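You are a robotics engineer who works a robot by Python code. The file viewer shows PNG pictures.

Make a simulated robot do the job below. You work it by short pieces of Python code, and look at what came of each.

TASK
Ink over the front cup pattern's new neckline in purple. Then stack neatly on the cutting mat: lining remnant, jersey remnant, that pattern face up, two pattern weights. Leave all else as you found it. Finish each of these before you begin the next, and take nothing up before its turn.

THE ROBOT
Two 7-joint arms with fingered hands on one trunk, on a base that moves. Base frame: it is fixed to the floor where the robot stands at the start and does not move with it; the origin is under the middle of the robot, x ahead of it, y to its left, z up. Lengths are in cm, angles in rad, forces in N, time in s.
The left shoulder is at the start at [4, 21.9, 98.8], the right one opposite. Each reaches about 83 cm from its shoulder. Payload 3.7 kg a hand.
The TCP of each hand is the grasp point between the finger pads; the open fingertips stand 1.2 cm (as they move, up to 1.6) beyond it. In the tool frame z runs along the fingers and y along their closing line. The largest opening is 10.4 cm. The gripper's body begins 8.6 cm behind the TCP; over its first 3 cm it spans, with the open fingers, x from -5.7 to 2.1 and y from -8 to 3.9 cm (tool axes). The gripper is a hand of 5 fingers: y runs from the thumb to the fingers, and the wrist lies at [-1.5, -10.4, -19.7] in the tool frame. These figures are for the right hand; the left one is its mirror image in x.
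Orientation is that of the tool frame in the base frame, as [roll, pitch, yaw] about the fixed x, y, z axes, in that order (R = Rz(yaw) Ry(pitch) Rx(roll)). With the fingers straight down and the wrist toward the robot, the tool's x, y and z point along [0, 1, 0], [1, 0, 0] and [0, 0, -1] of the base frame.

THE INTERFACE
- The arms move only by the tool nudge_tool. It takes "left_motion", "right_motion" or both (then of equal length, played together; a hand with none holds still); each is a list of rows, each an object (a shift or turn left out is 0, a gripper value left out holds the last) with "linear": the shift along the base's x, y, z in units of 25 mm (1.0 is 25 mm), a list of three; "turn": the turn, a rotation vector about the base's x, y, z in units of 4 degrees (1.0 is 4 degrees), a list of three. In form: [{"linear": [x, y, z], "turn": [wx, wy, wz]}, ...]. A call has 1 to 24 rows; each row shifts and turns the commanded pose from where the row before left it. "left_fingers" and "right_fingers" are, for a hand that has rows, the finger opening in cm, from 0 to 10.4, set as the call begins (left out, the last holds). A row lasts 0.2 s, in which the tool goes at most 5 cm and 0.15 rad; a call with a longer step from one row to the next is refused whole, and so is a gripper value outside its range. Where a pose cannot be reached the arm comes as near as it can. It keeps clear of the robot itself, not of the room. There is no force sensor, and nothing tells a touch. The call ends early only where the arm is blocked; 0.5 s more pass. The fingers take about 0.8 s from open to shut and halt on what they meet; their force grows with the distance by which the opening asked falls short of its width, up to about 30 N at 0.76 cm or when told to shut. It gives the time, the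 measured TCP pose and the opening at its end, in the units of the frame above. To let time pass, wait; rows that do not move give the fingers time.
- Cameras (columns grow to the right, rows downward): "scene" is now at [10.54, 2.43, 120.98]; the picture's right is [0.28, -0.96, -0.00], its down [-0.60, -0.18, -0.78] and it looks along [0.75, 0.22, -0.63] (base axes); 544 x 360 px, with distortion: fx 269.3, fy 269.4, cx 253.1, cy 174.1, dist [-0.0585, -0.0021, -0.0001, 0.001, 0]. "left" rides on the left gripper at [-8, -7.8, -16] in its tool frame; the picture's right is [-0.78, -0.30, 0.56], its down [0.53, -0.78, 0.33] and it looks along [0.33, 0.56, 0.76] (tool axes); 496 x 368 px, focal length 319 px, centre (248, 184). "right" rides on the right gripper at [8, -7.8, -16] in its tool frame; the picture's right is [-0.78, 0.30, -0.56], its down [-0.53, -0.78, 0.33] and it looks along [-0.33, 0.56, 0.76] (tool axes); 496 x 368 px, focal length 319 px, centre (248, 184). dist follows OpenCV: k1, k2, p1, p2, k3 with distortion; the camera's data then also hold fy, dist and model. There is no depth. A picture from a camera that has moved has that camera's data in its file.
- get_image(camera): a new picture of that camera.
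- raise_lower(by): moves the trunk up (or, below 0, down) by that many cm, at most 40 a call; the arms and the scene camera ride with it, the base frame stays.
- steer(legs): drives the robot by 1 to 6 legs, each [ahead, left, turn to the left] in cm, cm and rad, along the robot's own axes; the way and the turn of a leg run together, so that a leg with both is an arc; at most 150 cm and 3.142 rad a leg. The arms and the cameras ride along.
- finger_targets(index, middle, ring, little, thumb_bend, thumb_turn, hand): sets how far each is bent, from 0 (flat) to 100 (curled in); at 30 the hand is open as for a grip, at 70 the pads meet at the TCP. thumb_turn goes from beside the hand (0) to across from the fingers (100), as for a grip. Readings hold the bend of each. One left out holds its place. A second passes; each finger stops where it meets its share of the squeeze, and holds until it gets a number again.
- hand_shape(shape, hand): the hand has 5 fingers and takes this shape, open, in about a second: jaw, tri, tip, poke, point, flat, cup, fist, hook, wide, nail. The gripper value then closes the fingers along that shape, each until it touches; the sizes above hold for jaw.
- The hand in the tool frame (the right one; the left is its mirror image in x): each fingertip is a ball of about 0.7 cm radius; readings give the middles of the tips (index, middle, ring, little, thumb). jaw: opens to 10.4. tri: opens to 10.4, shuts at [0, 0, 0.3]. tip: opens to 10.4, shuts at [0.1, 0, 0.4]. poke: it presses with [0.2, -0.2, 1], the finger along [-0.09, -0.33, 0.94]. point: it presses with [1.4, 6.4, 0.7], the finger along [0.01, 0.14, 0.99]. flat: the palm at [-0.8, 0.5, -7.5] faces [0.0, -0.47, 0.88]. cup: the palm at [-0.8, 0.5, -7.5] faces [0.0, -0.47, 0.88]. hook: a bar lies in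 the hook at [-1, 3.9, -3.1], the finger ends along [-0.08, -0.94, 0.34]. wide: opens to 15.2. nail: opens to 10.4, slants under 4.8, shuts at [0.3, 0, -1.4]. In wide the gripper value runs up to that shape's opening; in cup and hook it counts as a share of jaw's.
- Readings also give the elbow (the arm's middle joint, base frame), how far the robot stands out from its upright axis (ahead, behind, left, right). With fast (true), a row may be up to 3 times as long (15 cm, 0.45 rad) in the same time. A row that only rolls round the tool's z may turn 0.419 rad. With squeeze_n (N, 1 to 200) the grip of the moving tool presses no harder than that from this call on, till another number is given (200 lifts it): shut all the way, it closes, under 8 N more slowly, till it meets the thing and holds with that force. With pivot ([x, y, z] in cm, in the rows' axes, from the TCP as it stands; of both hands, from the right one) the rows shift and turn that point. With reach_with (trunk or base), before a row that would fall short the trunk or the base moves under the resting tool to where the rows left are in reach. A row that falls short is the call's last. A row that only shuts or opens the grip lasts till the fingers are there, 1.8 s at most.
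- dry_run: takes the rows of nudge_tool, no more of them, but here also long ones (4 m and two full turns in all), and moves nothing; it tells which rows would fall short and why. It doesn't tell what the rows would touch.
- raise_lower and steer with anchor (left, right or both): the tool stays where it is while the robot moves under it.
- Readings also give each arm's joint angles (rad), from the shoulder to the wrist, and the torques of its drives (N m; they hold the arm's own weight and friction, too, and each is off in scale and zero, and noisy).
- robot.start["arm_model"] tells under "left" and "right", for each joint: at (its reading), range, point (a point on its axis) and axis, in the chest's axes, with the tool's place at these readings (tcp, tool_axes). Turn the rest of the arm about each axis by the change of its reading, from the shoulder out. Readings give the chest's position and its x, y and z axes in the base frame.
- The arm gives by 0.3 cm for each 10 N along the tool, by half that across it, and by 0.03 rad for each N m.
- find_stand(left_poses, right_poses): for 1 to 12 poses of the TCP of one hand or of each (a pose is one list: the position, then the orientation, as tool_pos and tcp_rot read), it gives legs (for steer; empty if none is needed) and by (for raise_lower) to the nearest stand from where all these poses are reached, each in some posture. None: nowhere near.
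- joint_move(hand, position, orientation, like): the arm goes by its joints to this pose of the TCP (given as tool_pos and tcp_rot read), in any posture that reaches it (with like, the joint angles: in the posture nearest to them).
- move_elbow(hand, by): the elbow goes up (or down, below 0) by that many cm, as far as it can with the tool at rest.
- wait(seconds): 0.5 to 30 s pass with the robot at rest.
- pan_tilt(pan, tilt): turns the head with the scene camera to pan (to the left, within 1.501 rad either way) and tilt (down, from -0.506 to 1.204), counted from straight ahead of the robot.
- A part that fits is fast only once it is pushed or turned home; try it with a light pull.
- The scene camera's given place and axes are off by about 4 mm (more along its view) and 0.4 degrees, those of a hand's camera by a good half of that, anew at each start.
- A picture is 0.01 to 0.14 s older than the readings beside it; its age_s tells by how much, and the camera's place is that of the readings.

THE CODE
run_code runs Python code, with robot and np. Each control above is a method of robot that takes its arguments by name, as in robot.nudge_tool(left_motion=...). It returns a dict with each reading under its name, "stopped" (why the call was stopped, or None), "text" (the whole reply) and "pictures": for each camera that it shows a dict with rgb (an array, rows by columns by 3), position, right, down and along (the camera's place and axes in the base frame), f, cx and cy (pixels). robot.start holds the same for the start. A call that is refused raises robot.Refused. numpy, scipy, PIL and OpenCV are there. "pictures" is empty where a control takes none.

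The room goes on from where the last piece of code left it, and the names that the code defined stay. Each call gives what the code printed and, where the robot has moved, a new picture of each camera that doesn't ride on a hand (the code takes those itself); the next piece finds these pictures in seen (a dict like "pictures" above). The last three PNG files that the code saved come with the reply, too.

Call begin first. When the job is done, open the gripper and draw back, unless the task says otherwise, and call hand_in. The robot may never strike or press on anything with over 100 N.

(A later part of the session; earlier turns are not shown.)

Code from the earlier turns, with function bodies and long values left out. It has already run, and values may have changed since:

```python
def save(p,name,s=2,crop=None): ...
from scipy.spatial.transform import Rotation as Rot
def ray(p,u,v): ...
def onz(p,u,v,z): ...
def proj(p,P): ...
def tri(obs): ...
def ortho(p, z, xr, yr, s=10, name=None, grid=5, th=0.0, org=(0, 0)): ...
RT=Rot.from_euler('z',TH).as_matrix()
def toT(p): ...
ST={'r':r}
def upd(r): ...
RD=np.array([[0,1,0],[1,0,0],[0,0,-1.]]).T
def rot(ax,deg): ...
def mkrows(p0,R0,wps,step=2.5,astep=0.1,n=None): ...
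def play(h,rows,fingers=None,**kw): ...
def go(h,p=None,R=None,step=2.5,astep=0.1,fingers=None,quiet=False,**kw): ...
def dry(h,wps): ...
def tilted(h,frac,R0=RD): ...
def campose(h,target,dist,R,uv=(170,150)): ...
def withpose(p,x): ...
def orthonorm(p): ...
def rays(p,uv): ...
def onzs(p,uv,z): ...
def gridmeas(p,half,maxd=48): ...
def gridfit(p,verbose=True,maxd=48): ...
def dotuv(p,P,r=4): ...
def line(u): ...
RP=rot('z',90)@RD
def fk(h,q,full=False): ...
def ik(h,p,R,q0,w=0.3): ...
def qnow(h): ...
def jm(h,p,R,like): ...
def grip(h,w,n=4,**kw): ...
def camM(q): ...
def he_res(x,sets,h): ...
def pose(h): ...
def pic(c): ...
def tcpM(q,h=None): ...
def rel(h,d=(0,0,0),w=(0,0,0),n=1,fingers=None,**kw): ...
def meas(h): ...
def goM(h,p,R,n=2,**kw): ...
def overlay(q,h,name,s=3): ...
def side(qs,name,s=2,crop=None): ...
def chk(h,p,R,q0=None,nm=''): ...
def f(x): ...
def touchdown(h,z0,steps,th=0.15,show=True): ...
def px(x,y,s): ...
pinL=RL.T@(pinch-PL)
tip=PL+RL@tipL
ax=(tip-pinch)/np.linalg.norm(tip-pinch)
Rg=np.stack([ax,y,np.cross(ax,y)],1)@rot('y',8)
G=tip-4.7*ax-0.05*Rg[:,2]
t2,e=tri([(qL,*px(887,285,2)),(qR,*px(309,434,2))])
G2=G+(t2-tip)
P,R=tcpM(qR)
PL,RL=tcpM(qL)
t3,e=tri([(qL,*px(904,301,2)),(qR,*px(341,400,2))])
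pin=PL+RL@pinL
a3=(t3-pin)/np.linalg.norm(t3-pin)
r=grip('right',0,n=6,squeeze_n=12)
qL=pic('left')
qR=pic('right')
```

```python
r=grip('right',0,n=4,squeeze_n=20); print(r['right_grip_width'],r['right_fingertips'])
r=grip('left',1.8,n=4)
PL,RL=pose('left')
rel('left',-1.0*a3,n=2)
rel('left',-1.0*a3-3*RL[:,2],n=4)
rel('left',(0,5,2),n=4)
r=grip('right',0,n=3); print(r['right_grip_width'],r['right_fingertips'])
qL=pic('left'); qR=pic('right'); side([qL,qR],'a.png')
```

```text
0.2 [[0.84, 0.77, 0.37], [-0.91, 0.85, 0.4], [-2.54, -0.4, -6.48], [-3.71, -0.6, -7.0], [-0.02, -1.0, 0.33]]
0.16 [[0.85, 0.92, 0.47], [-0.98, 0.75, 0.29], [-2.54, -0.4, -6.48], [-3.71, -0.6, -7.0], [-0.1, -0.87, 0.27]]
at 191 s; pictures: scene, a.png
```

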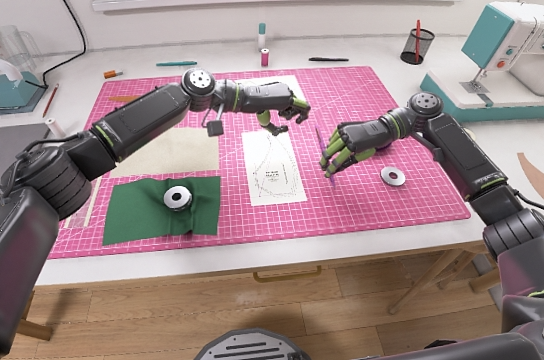

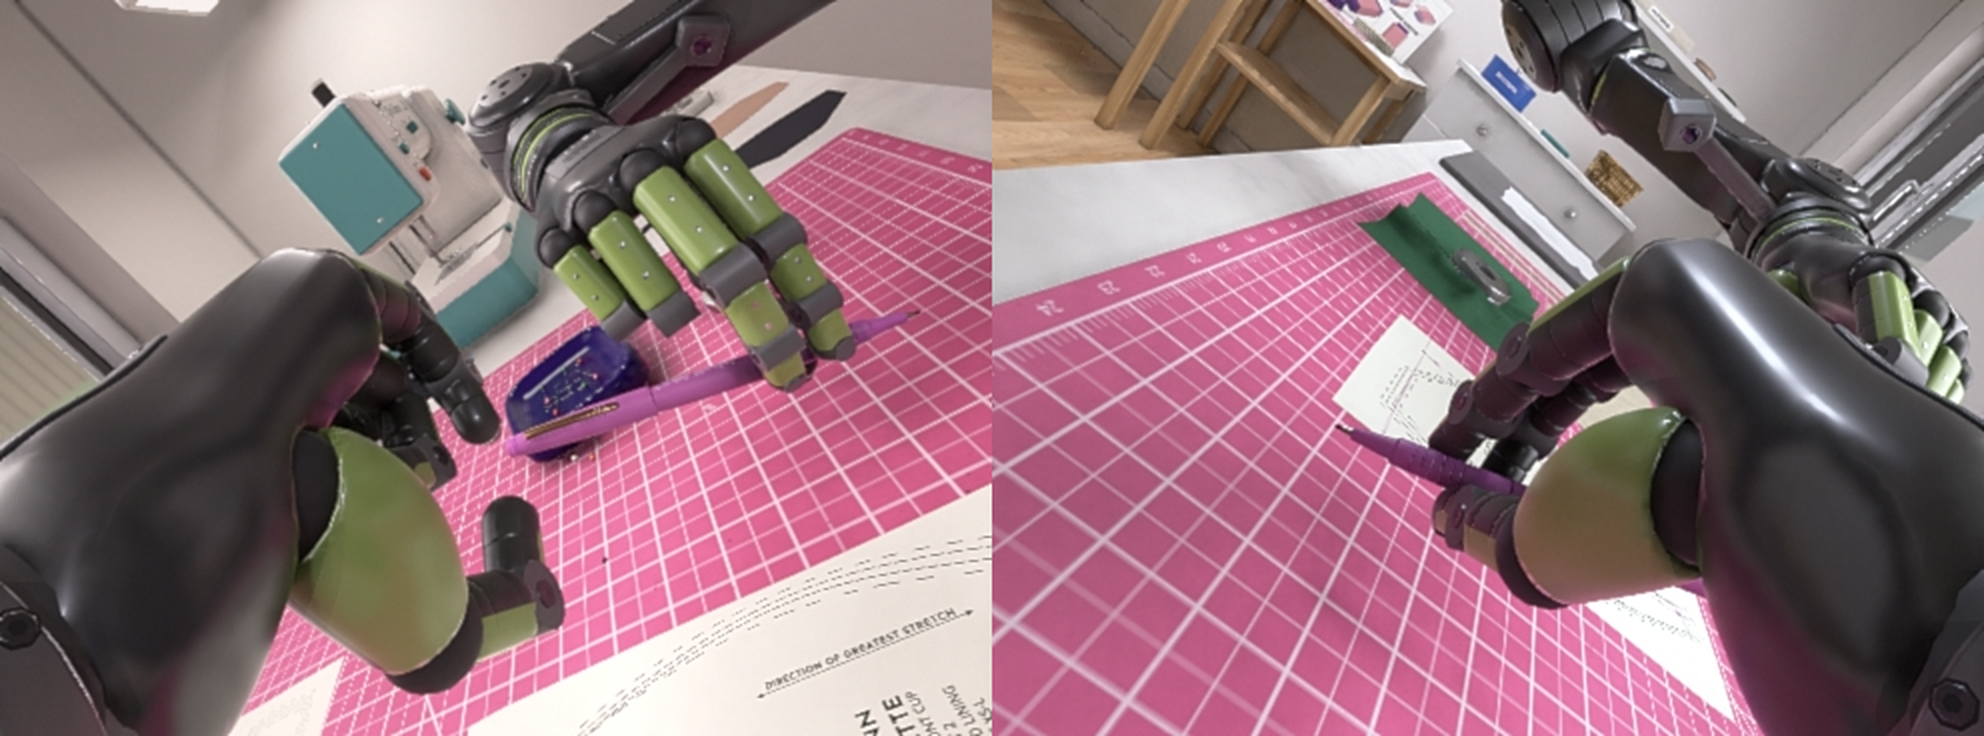

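```python
qL=gridfit(qL); qR=gridfit(qR); P,R=tcpM(qR)
t3,e=tri([(qL,*px(920,311,2)),(qR,*px(345,426,2))]); TIP=R.T@(t3-P); print(t3,e,TIP)
o,d=ray(qL,*px(507,445,2)); ts=np.linspace(5,40,3500); X=o+ts[:,None]*d; er=np.abs(np.linalg.norm(X-t3,axis=1)-15.95)
for k in [i for i in range(1,3499) if er[i]<er[i-1] and er[i]<=er[i+1]]: print(er[k],R.T@(X[k]-P), R.T@(t3-X[k])/15.95)
upd(robot.wait(seconds=6)); q2=pic('right'); print(ST['r']['right_grip_width'])
side([qR,q2],'a.png',6,(150,180,280,290))
```

```text
n 279 inl 279 med 0.0029 dp [-0.075 -0.154  0.024] dr deg [ 0.147 -0.06   0.162]
n 212 inl 212 med 0.0037 dp [-0.076 -0.051 -0.214] dr deg [ 0.168 -0.055 -0.093]
[ 58.872 -32.13   88.017] [0.038, 0.038] [ 4.064 -0.093  1.223]
0.0006611356907004762 [-9.832  6.917 -2.26 ] [ 0.871 -0.44   0.218]
0.0001332099567452616 [-11.224   0.188  -3.315] [ 0.959 -0.018  0.285]
0.12
at 197 s; pictures: scene, a.png
```

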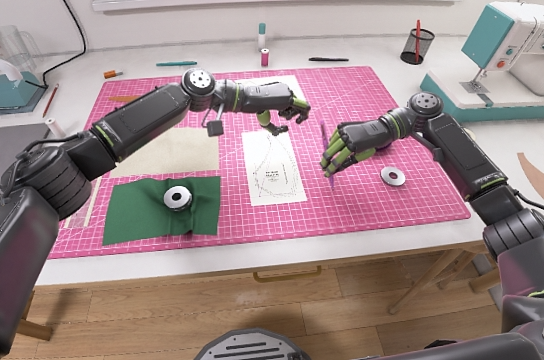

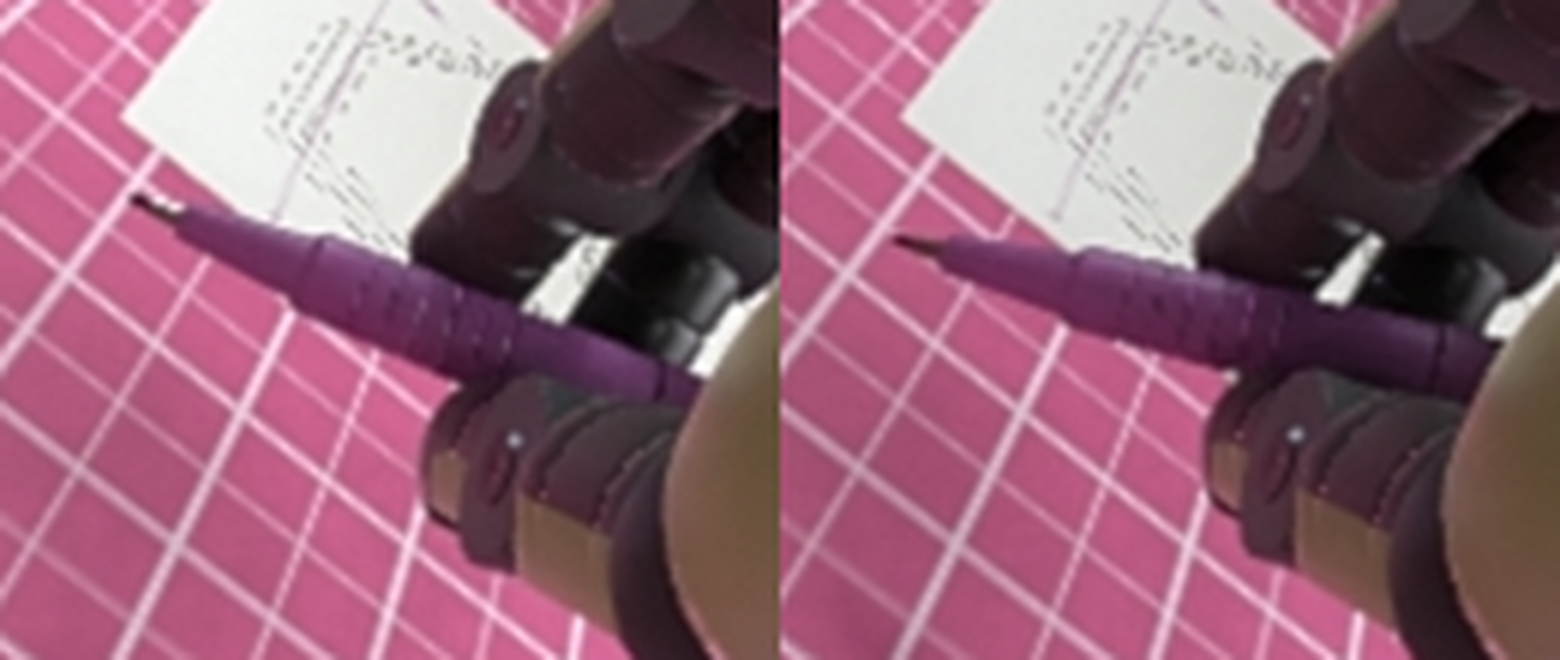

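```python
qs=[];qls=[]
for i in range(3):
    r=upd(robot.wait(seconds=2)); qs.append(pic('right')); qls.append(pic('left')); print(r['right_grip_width'],r['right_fingertips'])
side(qs,'a.png',4,(150,180,280,290)); side(qls,'b.png',2.6,(250,100,480,260))
```

```text
0.26 [[0.77, 0.85, 0.28], [-0.93, 0.65, 0.31], [-2.54, -0.4, -6.48], [-3.71, -0.61, -7.13], [-0.09, -0.76, 0.27]]
0.21 [[0.77, 0.85, 0.28], [-0.93, 0.65, 0.31], [-2.54, -0.4, -6.48], [-3.71, -0.61, -7.13], [-0.06, -0.83, 0.26]]
0.21 [[0.77, 0.85, 0.28], [-0.93, 0.65, 0.31], [-2.54, -0.4, -6.48], [-3.71, -0.61, -7.13], [-0.06, -0.83, 0.26]]
at 203 s; pictures: scene, a.png, b.png
```

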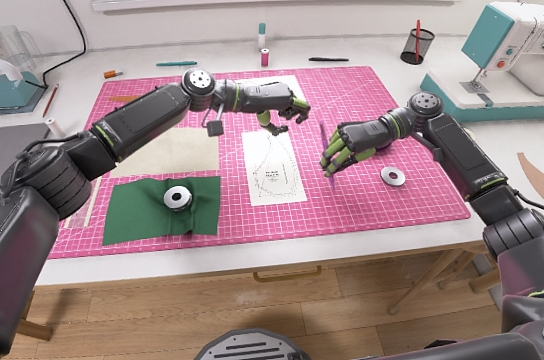

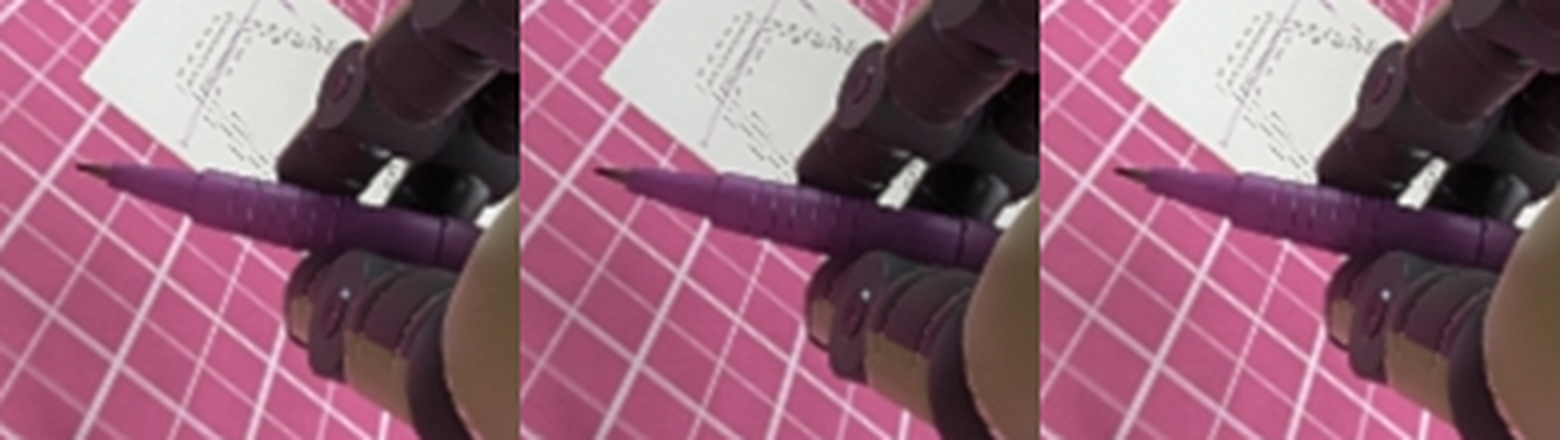

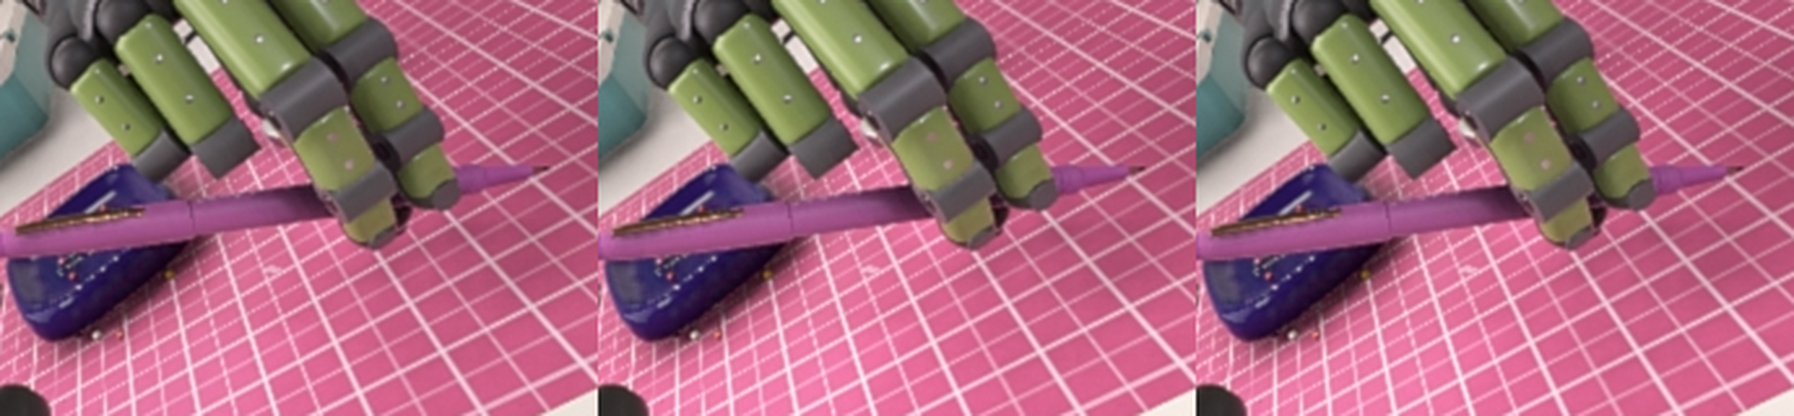

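```python
qL=gridfit(qls[-1]); qR=gridfit(qs[-1]); P,R=tcpM(qR)
t3,e=tri([(qL,460.1,164.7),(qR,168.9,222.4)]); TIP=R.T@(t3-P); print(t3,e,TIP)
o,d=ray(qL,250+(1391-1196+.5)/2.6-.5,100+217.5/2.6-.5); X=o+ts[:,None]*d; er=np.abs(np.linalg.norm(X-t3,axis=1)-9.8)
for k in [i for i in range(1,3499) if er[i]<er[i-1] and er[i]<=er[i+1]]: print(er[k],R.T@(X[k]-P), R.T@(t3-X[k])/9.8)
qs=[qs[-1]]
for i in range(2):
    r=upd(robot.wait(seconds=6)); qs.append(pic('right')); print(r['right_grip_width'],r['right_fingertips'])
side(qs,'a.png',4,(150,180,280,290))
```

```text
n 282 inl 282 med 0.0026 dp [-0.065 -0.153  0.024] dr deg [ 0.143 -0.061  0.151]
n 213 inl 213 med 0.0038 dp [-0.077 -0.05  -0.216] dr deg [ 0.17  -0.057 -0.091]
[ 59.13  -32.089  87.339] [0.015, 0.015] [ 3.831 -0.482  1.791]
0.0006341290283184975 [-4.797  1.381 -2.468] [ 0.88  -0.19   0.435]
0.0005816546226391495 [-4.633 -2.008 -2.906] [0.864 0.156 0.479]
0.12 [[0.77, 0.85, 0.28], [-0.98, 0.69, 0.37], [-2.54, -0.4, -6.48], [-3.71, -0.61, -7.13], [-0.06, -0.83, 0.26]]
0.13 [[0.77, 0.85, 0.28], [-0.89, 0.48, 0.27], [-2.54, -0.4, -6.48], [-3.71, -0.61, -7.13], [-0.09, -0.91, 0.27]]
at 215 s; pictures: scene, a.png
```

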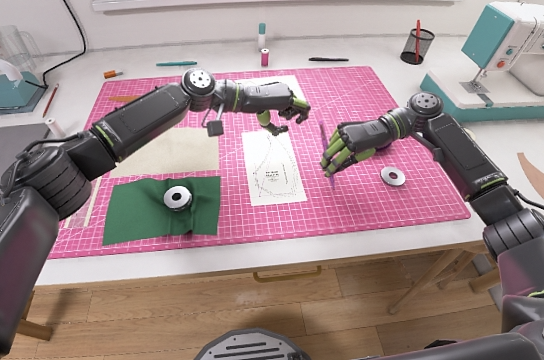

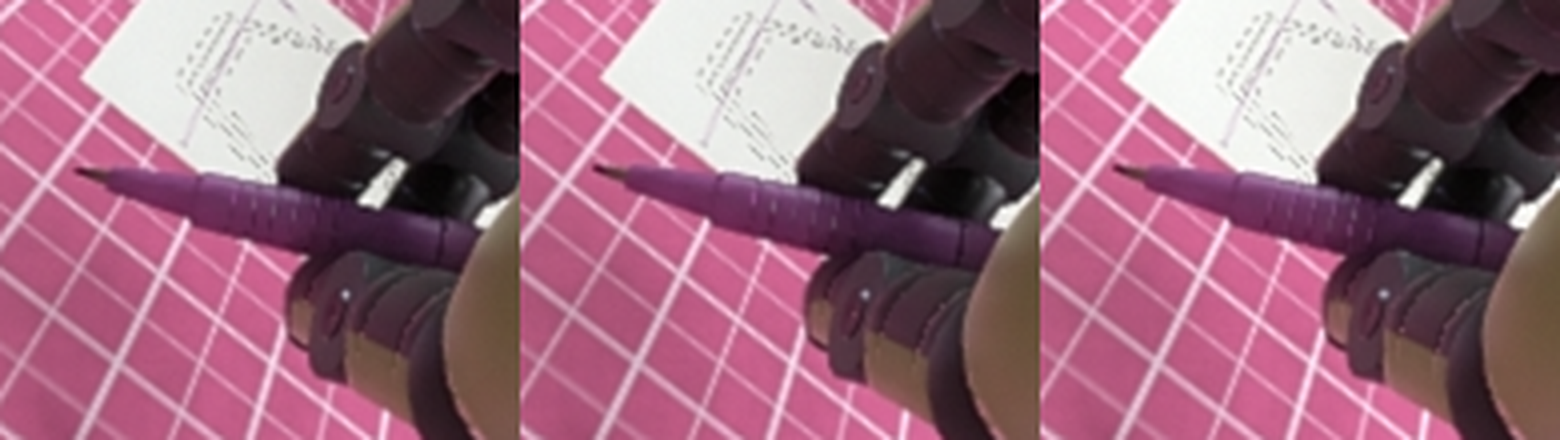

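```python
RLs=rot('x',-20)@rot('z',-90)@RD
go('left',(74.5,-9,95),RLs)
for sh in ['hook','flat','jaw']:
    r=upd(robot.hand_shape(shape=sh,hand='left')); print(sh,r['left_fingertips'],r['left_bend'])
r=upd(robot.finger_targets(hand='left',thumb_turn=0,thumb_bend=20)); print(r['left_fingertips'],r['left_bend'])
print(np.array(r['left_fingertips'])@RLs.T)
save(pic('left'),'a.png',2)
```

```text
left at [74.259 -8.969 95.28 ] err [-0.241  0.031  0.28 ] ang 0.29 w 1.91
hook [[-0.8, 3.39, -1.79], [1.0, 3.66, -1.06], [2.86, 3.24, -1.48], [4.72, 2.53, -2.72], [-4.91, 4.86, -4.19]] [58.0, 52.0, 55.0, 63.0, 74.0, 17.0]
flat [[-1.15, 9.41, -2.25], [1.12, 10.19, -1.49], [3.21, 9.29, -1.86], [5.36, 6.94, -3.07], [-4.11, 5.59, -4.6]] [3.0, 4.0, 4.0, 10.0, 33.0, 6.0]
jaw [[-0.71, 5.99, 0.28], [1.15, 6.06, 0.27], [2.77, 6.7, -0.2], [4.48, 6.02, -2.11], [-0.87, -5.4, 0.41]] [30.0, 29.0, 25.0, 26.0, 32.0, 91.0]
[[-0.63, 5.85, 0.34], [1.04, 5.98, 0.28], [2.65, 5.91, -0.01], [4.29, 5.73, -1.89], [-2.06, -6.92, -0.24]] [31.0, 30.0, 30.0, 30.0, 28.0, 84.0]
[[-0.63  -5.613  1.681]
 [ 1.04  -5.715  1.782]
 [ 2.65  -5.55   2.031]
 [ 4.29  -4.738  3.736]
 [-2.06   6.585 -2.141]]
at 222 s; pictures: scene, a.png
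```

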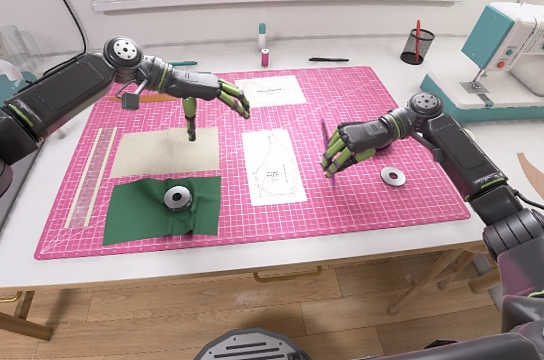

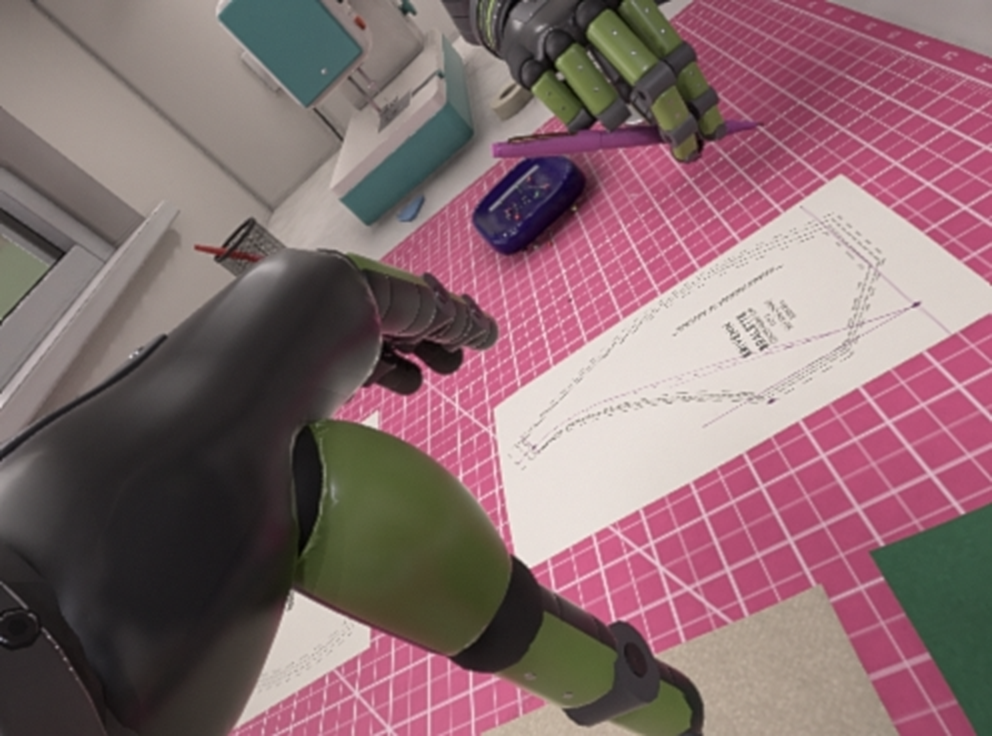

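```python
for i in range(3):
    r=upd(robot.finger_targets(hand='left',thumb_turn=0,thumb_bend=30)); print(r['left_fingertips'][4],r['left_bend'])
r=upd(robot.wait(seconds=1)); print(r['left_fingertips'],r['left_bend'])
print(np.array(r['left_fingertips'])@RLs.T)
save(pic('left'),'a.png',2)
```

```text
[-3.33, -6.06, -0.34] [31.0, 30.0, 30.0, 30.0, 33.0, 78.0]
[-5.04, -6.07, -0.94] [31.0, 30.0, 30.0, 30.0, 34.0, 68.0]
[-5.56, -5.83, -1.13] [31.0, 30.0, 30.0, 30.0, 34.0, 63.0]
[[-0.63, 5.85, 0.34], [1.04, 5.98, 0.28], [2.65, 5.91, -0.01], [4.29, 5.73, -1.89], [-6.17, -5.77, -1.49]] [31.0, 30.0, 30.0, 30.0, 34.0, 60.0]
[[-0.63  -5.613  1.681]
 [ 1.04  -5.715  1.782]
 [ 2.65  -5.55   2.031]
 [ 4.29  -4.738  3.736]
 [-6.17   5.932 -0.573]]
at 226 s; pictures: scene, a.png
```

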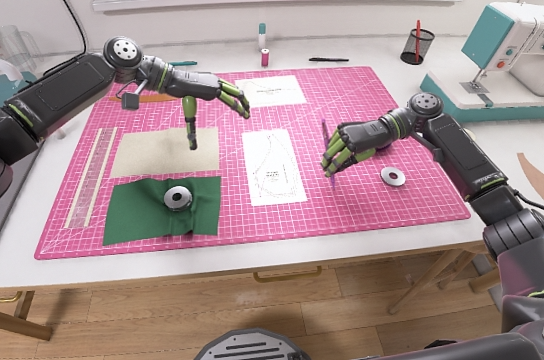

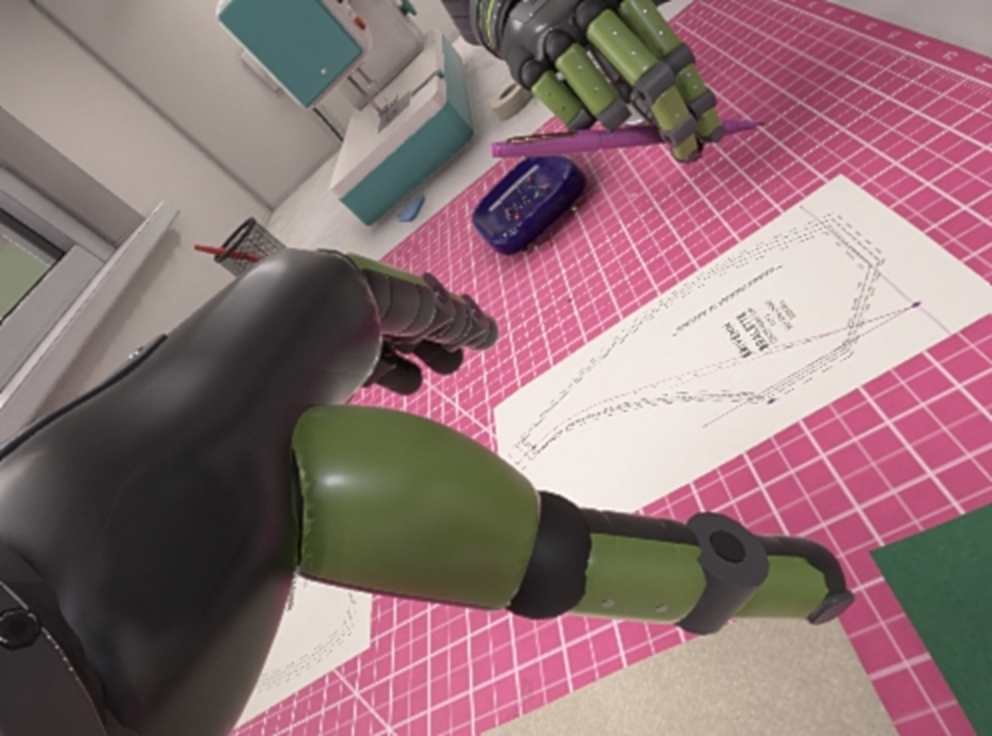

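```python
qs=[]
for sh in ['point','hook']:
    r=upd(robot.hand_shape(shape=sh,hand='left')); r=upd(robot.wait(seconds=1.5)); print(sh,r['left_fingertips'],r['left_bend'],r['left_grip_width']); qs.append(pic('left'))
side(qs,'a.png')
```

```text
point [[-1.44, 6.23, -0.03], [1.01, -0.73, -5.76], [2.47, -1.0, -6.16], [3.69, -1.03, -6.63], [-1.64, 3.03, -2.76]] [29.0, 100.0, 100.0, 100.0, 98.0, 88.0] 0.02
hook [[-0.79, 3.32, -1.68], [1.01, 3.69, -1.09], [2.85, 3.08, -1.6], [4.7, 2.27, -3.02], [-4.89, 4.78, -4.2]] [60.0, 53.0, 58.0, 67.0, 78.0, 14.0] 4.0
at 233 s; pictures: scene, a.png
```

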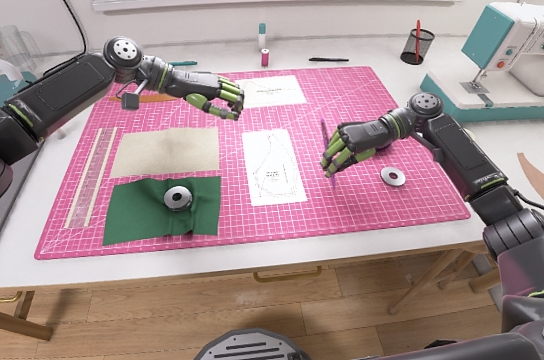

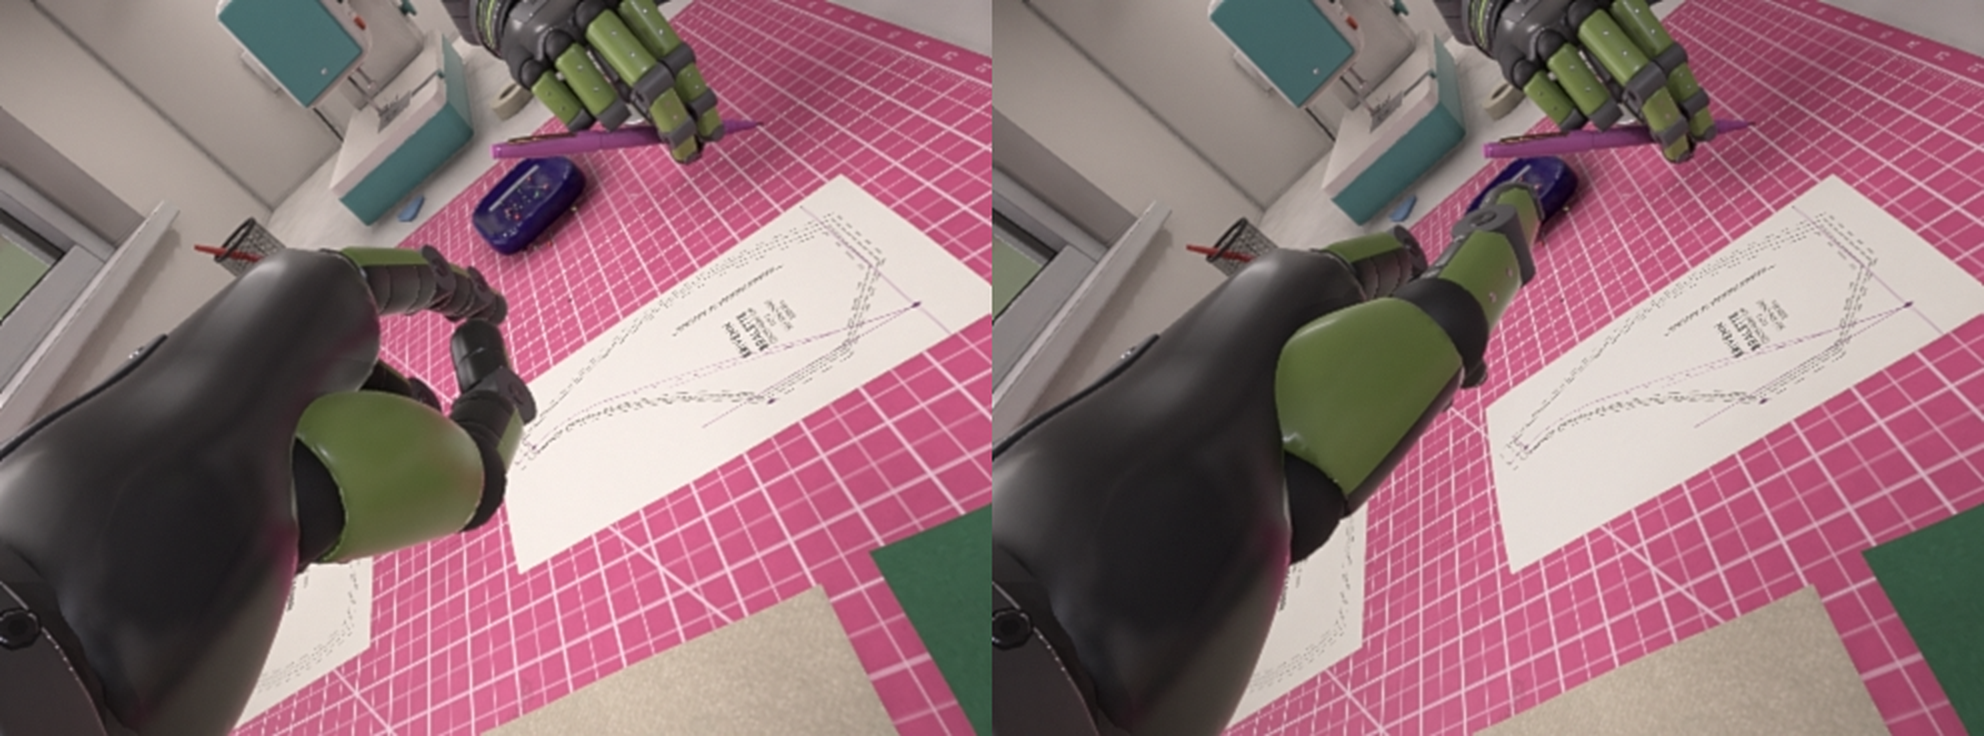

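```python
for i in range(2):
    r=upd(robot.finger_targets(hand='left',index=32,middle=32,ring=32,little=32)); print(r['left_fingertips'],r['left_bend'])
print(np.array(r['left_fingertips'])@RLs.T)
AX=np.array([0.89,-0.13,0.44]); AX/=np.linalg.norm(AX)
def wpose(elev,az,roll):
    # pen axis points down and toward azimuth az (180 = toward robot)
    d=np.array([np.cos(np.radians(elev))*np.cos(np.radians(az)),np.cos(np.radians(elev))*np.sin(np.radians(az)),-np.sin(np.radians(elev))])
    R0=rot('z',az-180)@RP; a=R0@AX; c=np.cross(a,d)
    R=Rot.from_rotvec(c/np.linalg.norm(c)*np.arccos(a@d)).as_matrix()@R0
    return Rot.from_rotvec(d*np.radians(roll)).as_matrix()@R
pts_h={'cam':(7.7,-7.8,-16),'wrist':(-1.5,-10.4,-19.7),'thumbtip':(0,-1,.3),'idx':(.8,.8,.3),'pip':(.85,2.9,-3.8),'thb':(1,-5.5,-6),'end':TIP-15.95*AX}
for el,az,ro in [(58,165,0),(58,165,20),(58,165,-20),(65,165,20)]:
    Rw=wpose(el,az,ro); print(el,az,ro,{k:np.round(Rw@(np.array(v)-TIP),1).tolist() for k,v in pts_h.items()})
    for u in (60.5,79): chk('right',np.array([u,line(u),85.35])-Rw@TIP,Rw)
```

```text
[[-0.61, 2.56, -1.31], [1.08, 3.89, -0.63], [2.72, 2.91, -1.1], [4.38, 1.58, -2.7], [-4.89, 4.78, -4.2]] [66.0, 50.0, 58.0, 71.0, 78.0, 14.0]
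[[-0.62, 1.51, -0.95], [1.11, 4.26, -0.12], [2.65, 3.33, -0.71], [4.4, 1.64, -2.32], [-4.89, 4.78, -4.2]] [72.0, 44.0, 53.0, 70.0, 78.0, 14.0]
[[-0.62  -1.094  1.409]
 [ 1.11  -3.962  1.57 ]
 [ 2.65  -2.886  1.806]
 [ 4.4   -0.748  2.741]
 [-4.89  -3.055  5.582]]
58 165 0 {'cam': [-14.7, -4.8, 12.1], 'wrist': [-10.1, -10.0, 19.7], 'thumbtip': [2.1, -1.6, 3.2], 'idx': [2.0, 0.3, 3.0], 'pip': [0.4, 2.5, 6.7], 'thb': [-3.4, -5.3, 7.4], 'end': [8.2, -2.2, 13.5]}
 right [ 0.35  0.38 -0.48  2.24  0.57 -1.36 -0.61] 0.02 elbow [ 33.9 -43.2  87.2]
 right [ 0.82  0.45 -0.64  1.48  0.96 -1.02 -0.88] 0.02 elbow [ 44.4 -44.9  95.9]
58 165 20 {'cam': [-14.5, 1.8, 13.1], 'wrist': [-11.1, -3.2, 21.4], 'thumbtip': [1.8, -1.6, 3.4], 'idx': [2.2, 0.2, 2.8], 'pip': [1.6, 3.4, 6.1], 'thb': [-4.2, -2.7, 8.3], 'end': [8.2, -2.2, 13.5]}
 right [ 0.55  0.33 -0.77  2.21  0.23 -1.66 -0.23] 0.02 elbow [ 39.2 -41.1  89.3]
 right [ 0.88  0.34 -0.73  1.52  0.52 -1.24 -0.47] 0.02 elbow [ 46.4 -41.6  96.3]
58 165 -20 {'cam': [-12.8, -11.0, 10.0], 'wrist': [-7.1, -15.9, 16.9], 'thumbtip': [2.4, -1.5, 3.0], 'idx': [1.7, 0.3, 3.1], 'pip': [-0.5, 1.3, 7.1], 'thb': [-1.8, -7.3, 6.1], 'end': [8.2, -2.2, 13.5]}
 right [ 0.32  0.55 -0.4   2.11  1.12 -1.05 -0.99] 0.02 elbow [ 32.3 -48.2  89.1]
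 right [ 0.87  0.52 -0.68  1.27  1.6  -0.94 -1.47] 0.01 elbow [ 44.5 -47.   97.6]
65 165 20 {'cam': [-16.0, 2.0, 11.2], 'wrist': [-13.5, -2.7, 20.0], 'thumbtip': [1.4, -1.5, 3.6], 'idx': [1.9, 0.3, 3.1], 'pip': [0.8, 3.6, 6.2], 'thb': [-5.1, -2.5, 7.8], 'end': [6.5, -1.7, 14.5]}
 right [ 0.46  0.31 -0.78  2.27  0.05 -1.6  -0.3 ] 0.02 elbow [ 36.9 -40.5  87.7]
 right [ 0.77  0.32 -0.67  1.62  0.36 -1.2  -0.51] 0.02 elbow [ 44.4 -41.   93.8]
at 235 s; pictures: scene
```

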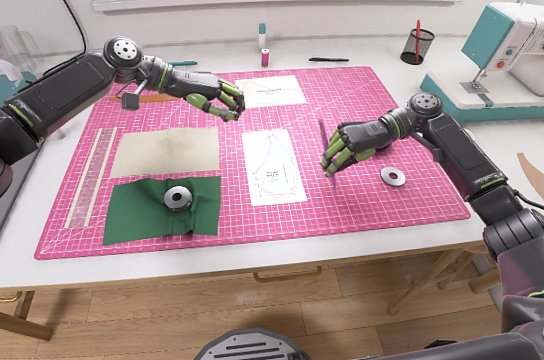

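```python
for i in range(4):
    r=upd(robot.wait(seconds=2)); print(r['left_fingertips'],r['left_bend'])
print(np.array(r['left_fingertips'])@RLs.T)
```

```text
[[-0.66, 2.05, -0.32], [1.06, 5.6, 0.27], [2.68, 4.5, -0.1], [4.37, 2.54, -1.55], [-4.89, 4.78, -4.2]] [65.0, 33.0, 42.0, 59.0, 78.0, 14.0]
[[-0.64, 3.12, 0.38], [1.06, 5.6, 0.27], [2.76, 5.52, 0.01], [5.71, 2.64, -1.53], [-4.89, 4.78, -4.2]] [52.0, 32.0, 33.0, 54.0, 80.0, 27.0]
[[-0.64, 4.08, 0.45], [1.06, 5.6, 0.27], [2.83, 5.72, 0.04], [5.18, 3.5, -1.38], [-4.89, 4.78, -4.2]] [45.0, 32.0, 32.0, 51.0, 79.0, 22.0]
[[-0.64, 4.08, 0.45], [1.06, 5.6, 0.27], [2.83, 5.72, 0.04], [4.57, 3.68, -1.4], [-4.89, 4.78, -4.2]] [45.0, 32.0, 32.0, 49.0, 79.0, 23.0]
[[-0.64  -3.988  0.973]
 [ 1.06  -5.355  1.662]
 [ 2.83  -5.389  1.919]
 [ 4.57  -2.979  2.574]
 [-4.89  -3.055  5.582]]
at 243 s; pictures: scene
```

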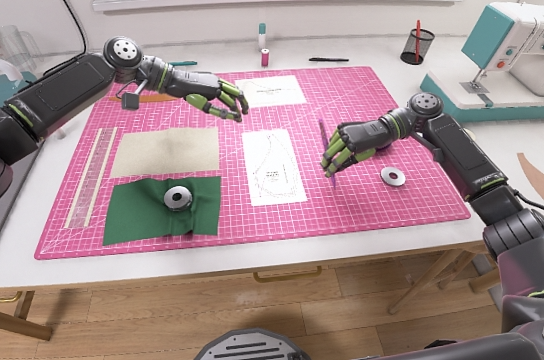

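```python
rel('left',(0,0,0),squeeze_n=200)
for i in range(2):
    r=upd(robot.finger_targets(hand='left',index=32,middle=32,ring=32,little=32)); print(r['left_fingertips'],r['left_bend'])
r=upd(robot.wait(seconds=3)); print(r['left_fingertips'],r['left_bend'],r['right_fingertips'])
print(np.array(r['left_fingertips'])@RLs.T)
```

```text
[[-0.62, 5.59, 0.37], [1.06, 5.6, 0.27], [2.83, 5.72, 0.04], [4.71, 5.38, -1.83], [-4.89, 4.78, -4.2]] [33.0, 32.0, 32.0, 32.0, 79.0, 22.0]
[[-0.62, 5.59, 0.37], [1.06, 5.6, 0.27], [2.83, 5.72, 0.04], [4.71, 5.38, -1.83], [-4.89, 4.78, -4.2]] [33.0, 32.0, 32.0, 32.0, 79.0, 22.0]
[[-0.62, 5.59, 0.37], [1.06, 5.6, 0.27], [2.83, 5.72, 0.04], [4.71, 5.38, -1.83], [-4.89, 4.78, -4.2]] [33.0, 32.0, 32.0, 32.0, 79.0, 22.0] [[0.82, 0.73, 0.4], [-0.84, 0.67, 0.32], [-2.54, -0.4, -6.48], [-3.71, -0.61, -7.13], [-0.09, -0.75, 0.23]]
[[-0.62  -5.379  1.564]
 [ 1.06  -5.355  1.662]
 [ 2.83  -5.389  1.919]
 [ 4.71  -4.43   3.56 ]
 [-4.89  -3.055  5.582]]
at 249 s; pictures: scene
```

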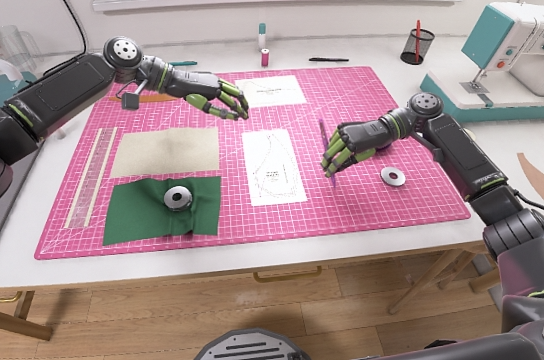

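```python
Rw=wpose(60,165,-5)
rel('right',(0,0,3),n=3)
r=go('right',np.array([60.5,-22,90])-Rw@TIP,Rw,step=1.0,astep=0.07); print(r['right_joint angles'],RT.T@np.array(r['right_elbow']))
RLs=rot('y',4)@rot('x',-20)@rot('z',-90)@RD
ft=np.array(ST['r']['left_fingertips']); print(ft@RLs.T)
hold=np.array([77.0,-15.1,86.05])-RLs@ft[1]
goM('left',hold+[0,0,2],RLs,step=1.5)
qL=goM('left',hold+[0,0,0.5],RLs,step=0.6)
qR,P,R=meas('right'); side([qL,qR],'a.png')
```

```text
right at [ 62.631 -22.896  93.88 ] err [ 0.007 -0.266  0.245] ang 0.28 w 0.0
[0.641, 0.962, -0.703, 2.304, 0.949, -0.946, -0.4] [ 34.428 -57.422 100.14 ]
[[-0.509 -5.379  1.604]
 [ 1.173 -5.355  1.584]
 [ 2.957 -5.389  1.717]
 [ 4.947 -4.43   3.222]
 [-4.489 -3.055  5.909]]
M [75.692 -9.922 86.327] err [-0.134 -0.176 -0.14 ] rot [ 0.201 -0.028 -0.089]
M [75.916 -9.611 84.917] err [ 0.089  0.134 -0.049] rot [ 0.2   -0.051 -0.099]
at 255 s; pictures: scene, a.png
```

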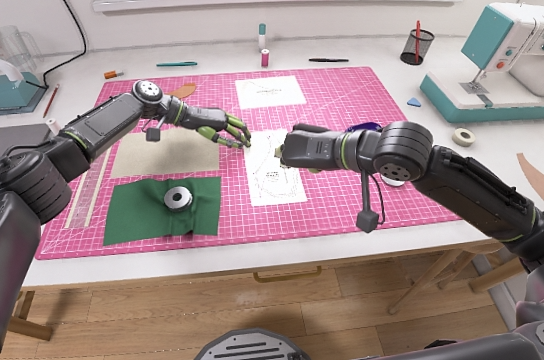

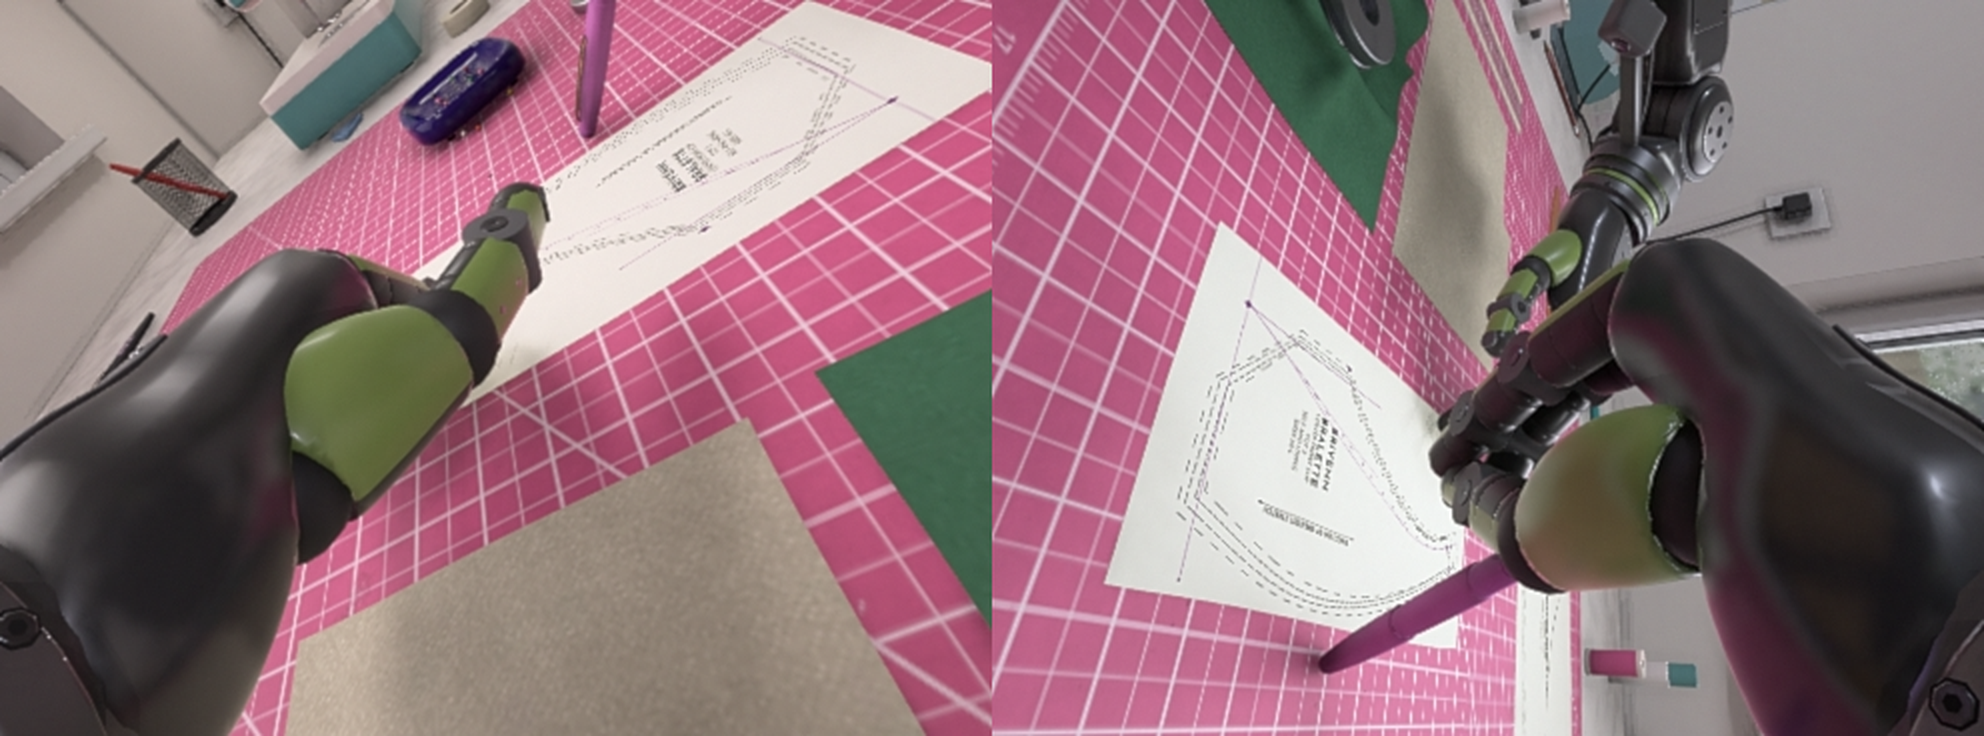

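```python
E,e=tri([(qL,*px(587,133,2)),(qR,*px(335,665,2))]); print(E,e,R.T@(E-P))
print(ST['r']['right_fingertips'],ST['r']['right_grip_width'])
# pen line from two image planes
def plane(q,a,b):
    o,d1=ray(q,*a); _,d2=ray(q,*b); n=np.cross(d1,d2); return n/np.linalg.norm(n)
d=np.cross(plane(qL,px(587,133,2),px(602,0,2)),plane(qR,px(335,665,2),px(510,570,2))); d/=np.linalg.norm(d); d*=np.sign(d[2]); print(d, 'tip',E+15.8*d, R.T@(E+15.8*d-P))
rel('left',(0,3,7),n=5)
go('left',(70,-4,97),rot('x',-35)@rot('z',-90)@RD)
qL,PL,RL=meas('left'); save(qL,'a.png',3)
```

```text
[ 68.794 -27.701  85.551] [0.008, 0.008] [-1.826 -4.869 10.055]
[[0.71, 0.53, 0.39], [-0.84, 0.19, 0.15], [-2.54, -0.4, -6.48], [-3.71, -0.61, -7.13], [0.08, -0.11, 0.01]] 0.0
[-0.539  0.205  0.817] tip [ 60.285 -24.463  98.465] [-1.22  -1.212 -5.304]
left at [70.068 -3.847 96.98 ] err [ 0.068  0.153 -0.02 ] ang 0.25 w 4.81
at 259 s; pictures: scene, a.png
```

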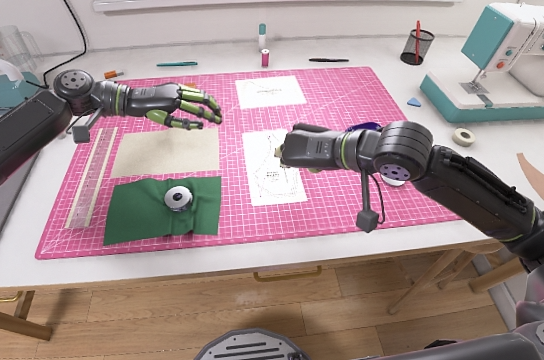

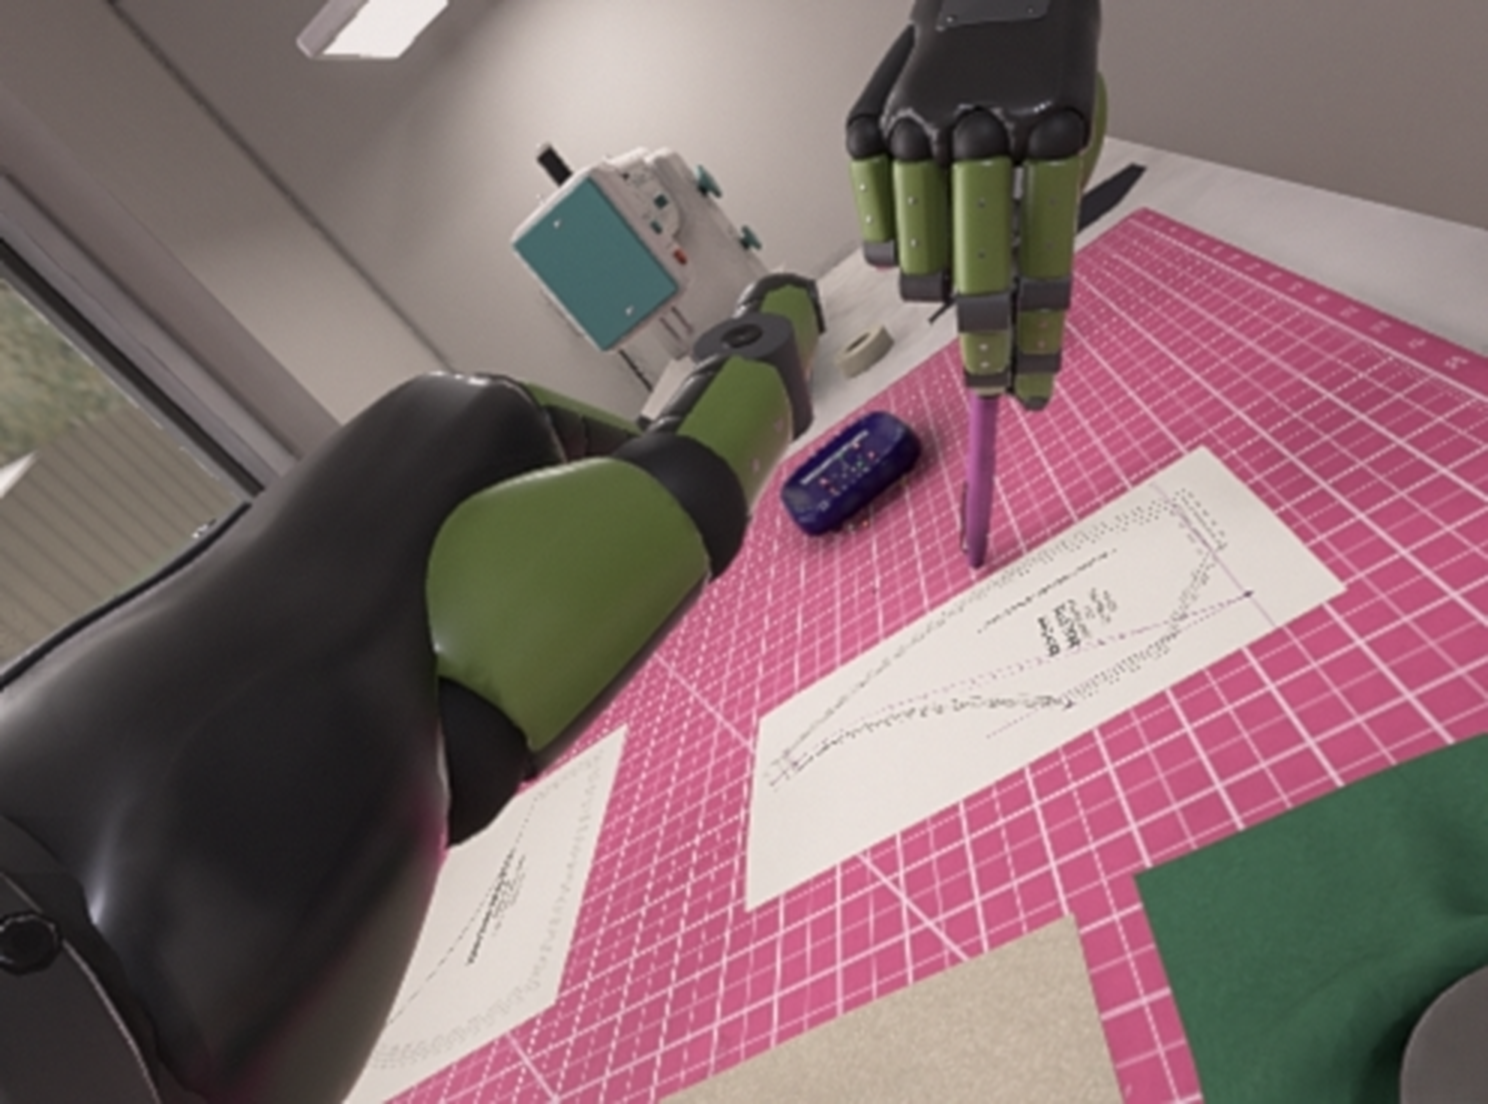

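```python
qR,P,R=meas('right'); Ct=np.array([-1.37,-2.1,-1.5]); C0=P+R@Ct; print(C0,np.linalg.norm(C0-E))
Lc=np.linalg.norm(C0-E)
def arc(el,az): return E+Lc*np.array([np.cos(np.radians(el))*np.cos(np.radians(az)),np.cos(np.radians(el))*np.sin(np.radians(az)),np.sin(np.radians(el))])-R@Ct
for el,az in [(48,170),(40,182),(30,190),(21,194)]: print(arc(el,az))
qs=[]
for el,az in [(48,170),(40,182)]:
    go('right',arc(el,az),R,step=0.5); qs.append(pic('right'))
side([pic('left'),qs[-1]],'a.png')
```

```text
[ 62.386 -25.177  95.287] 11.925705563063413
[ 61.154 -23.876  92.82 ]
[ 59.883 -25.581  91.623]
[ 58.842 -27.056  89.92 ]
[ 58.21  -27.956  88.231]
right at [ 61.22  -23.915  92.87 ] err [ 0.066 -0.039  0.05 ] ang 0.12 w 0.0
right at [ 60.047 -25.506  91.77 ] err [0.164 0.075 0.147] ang 0.12 w 0.0
at 262 s; pictures: scene, a.png
```

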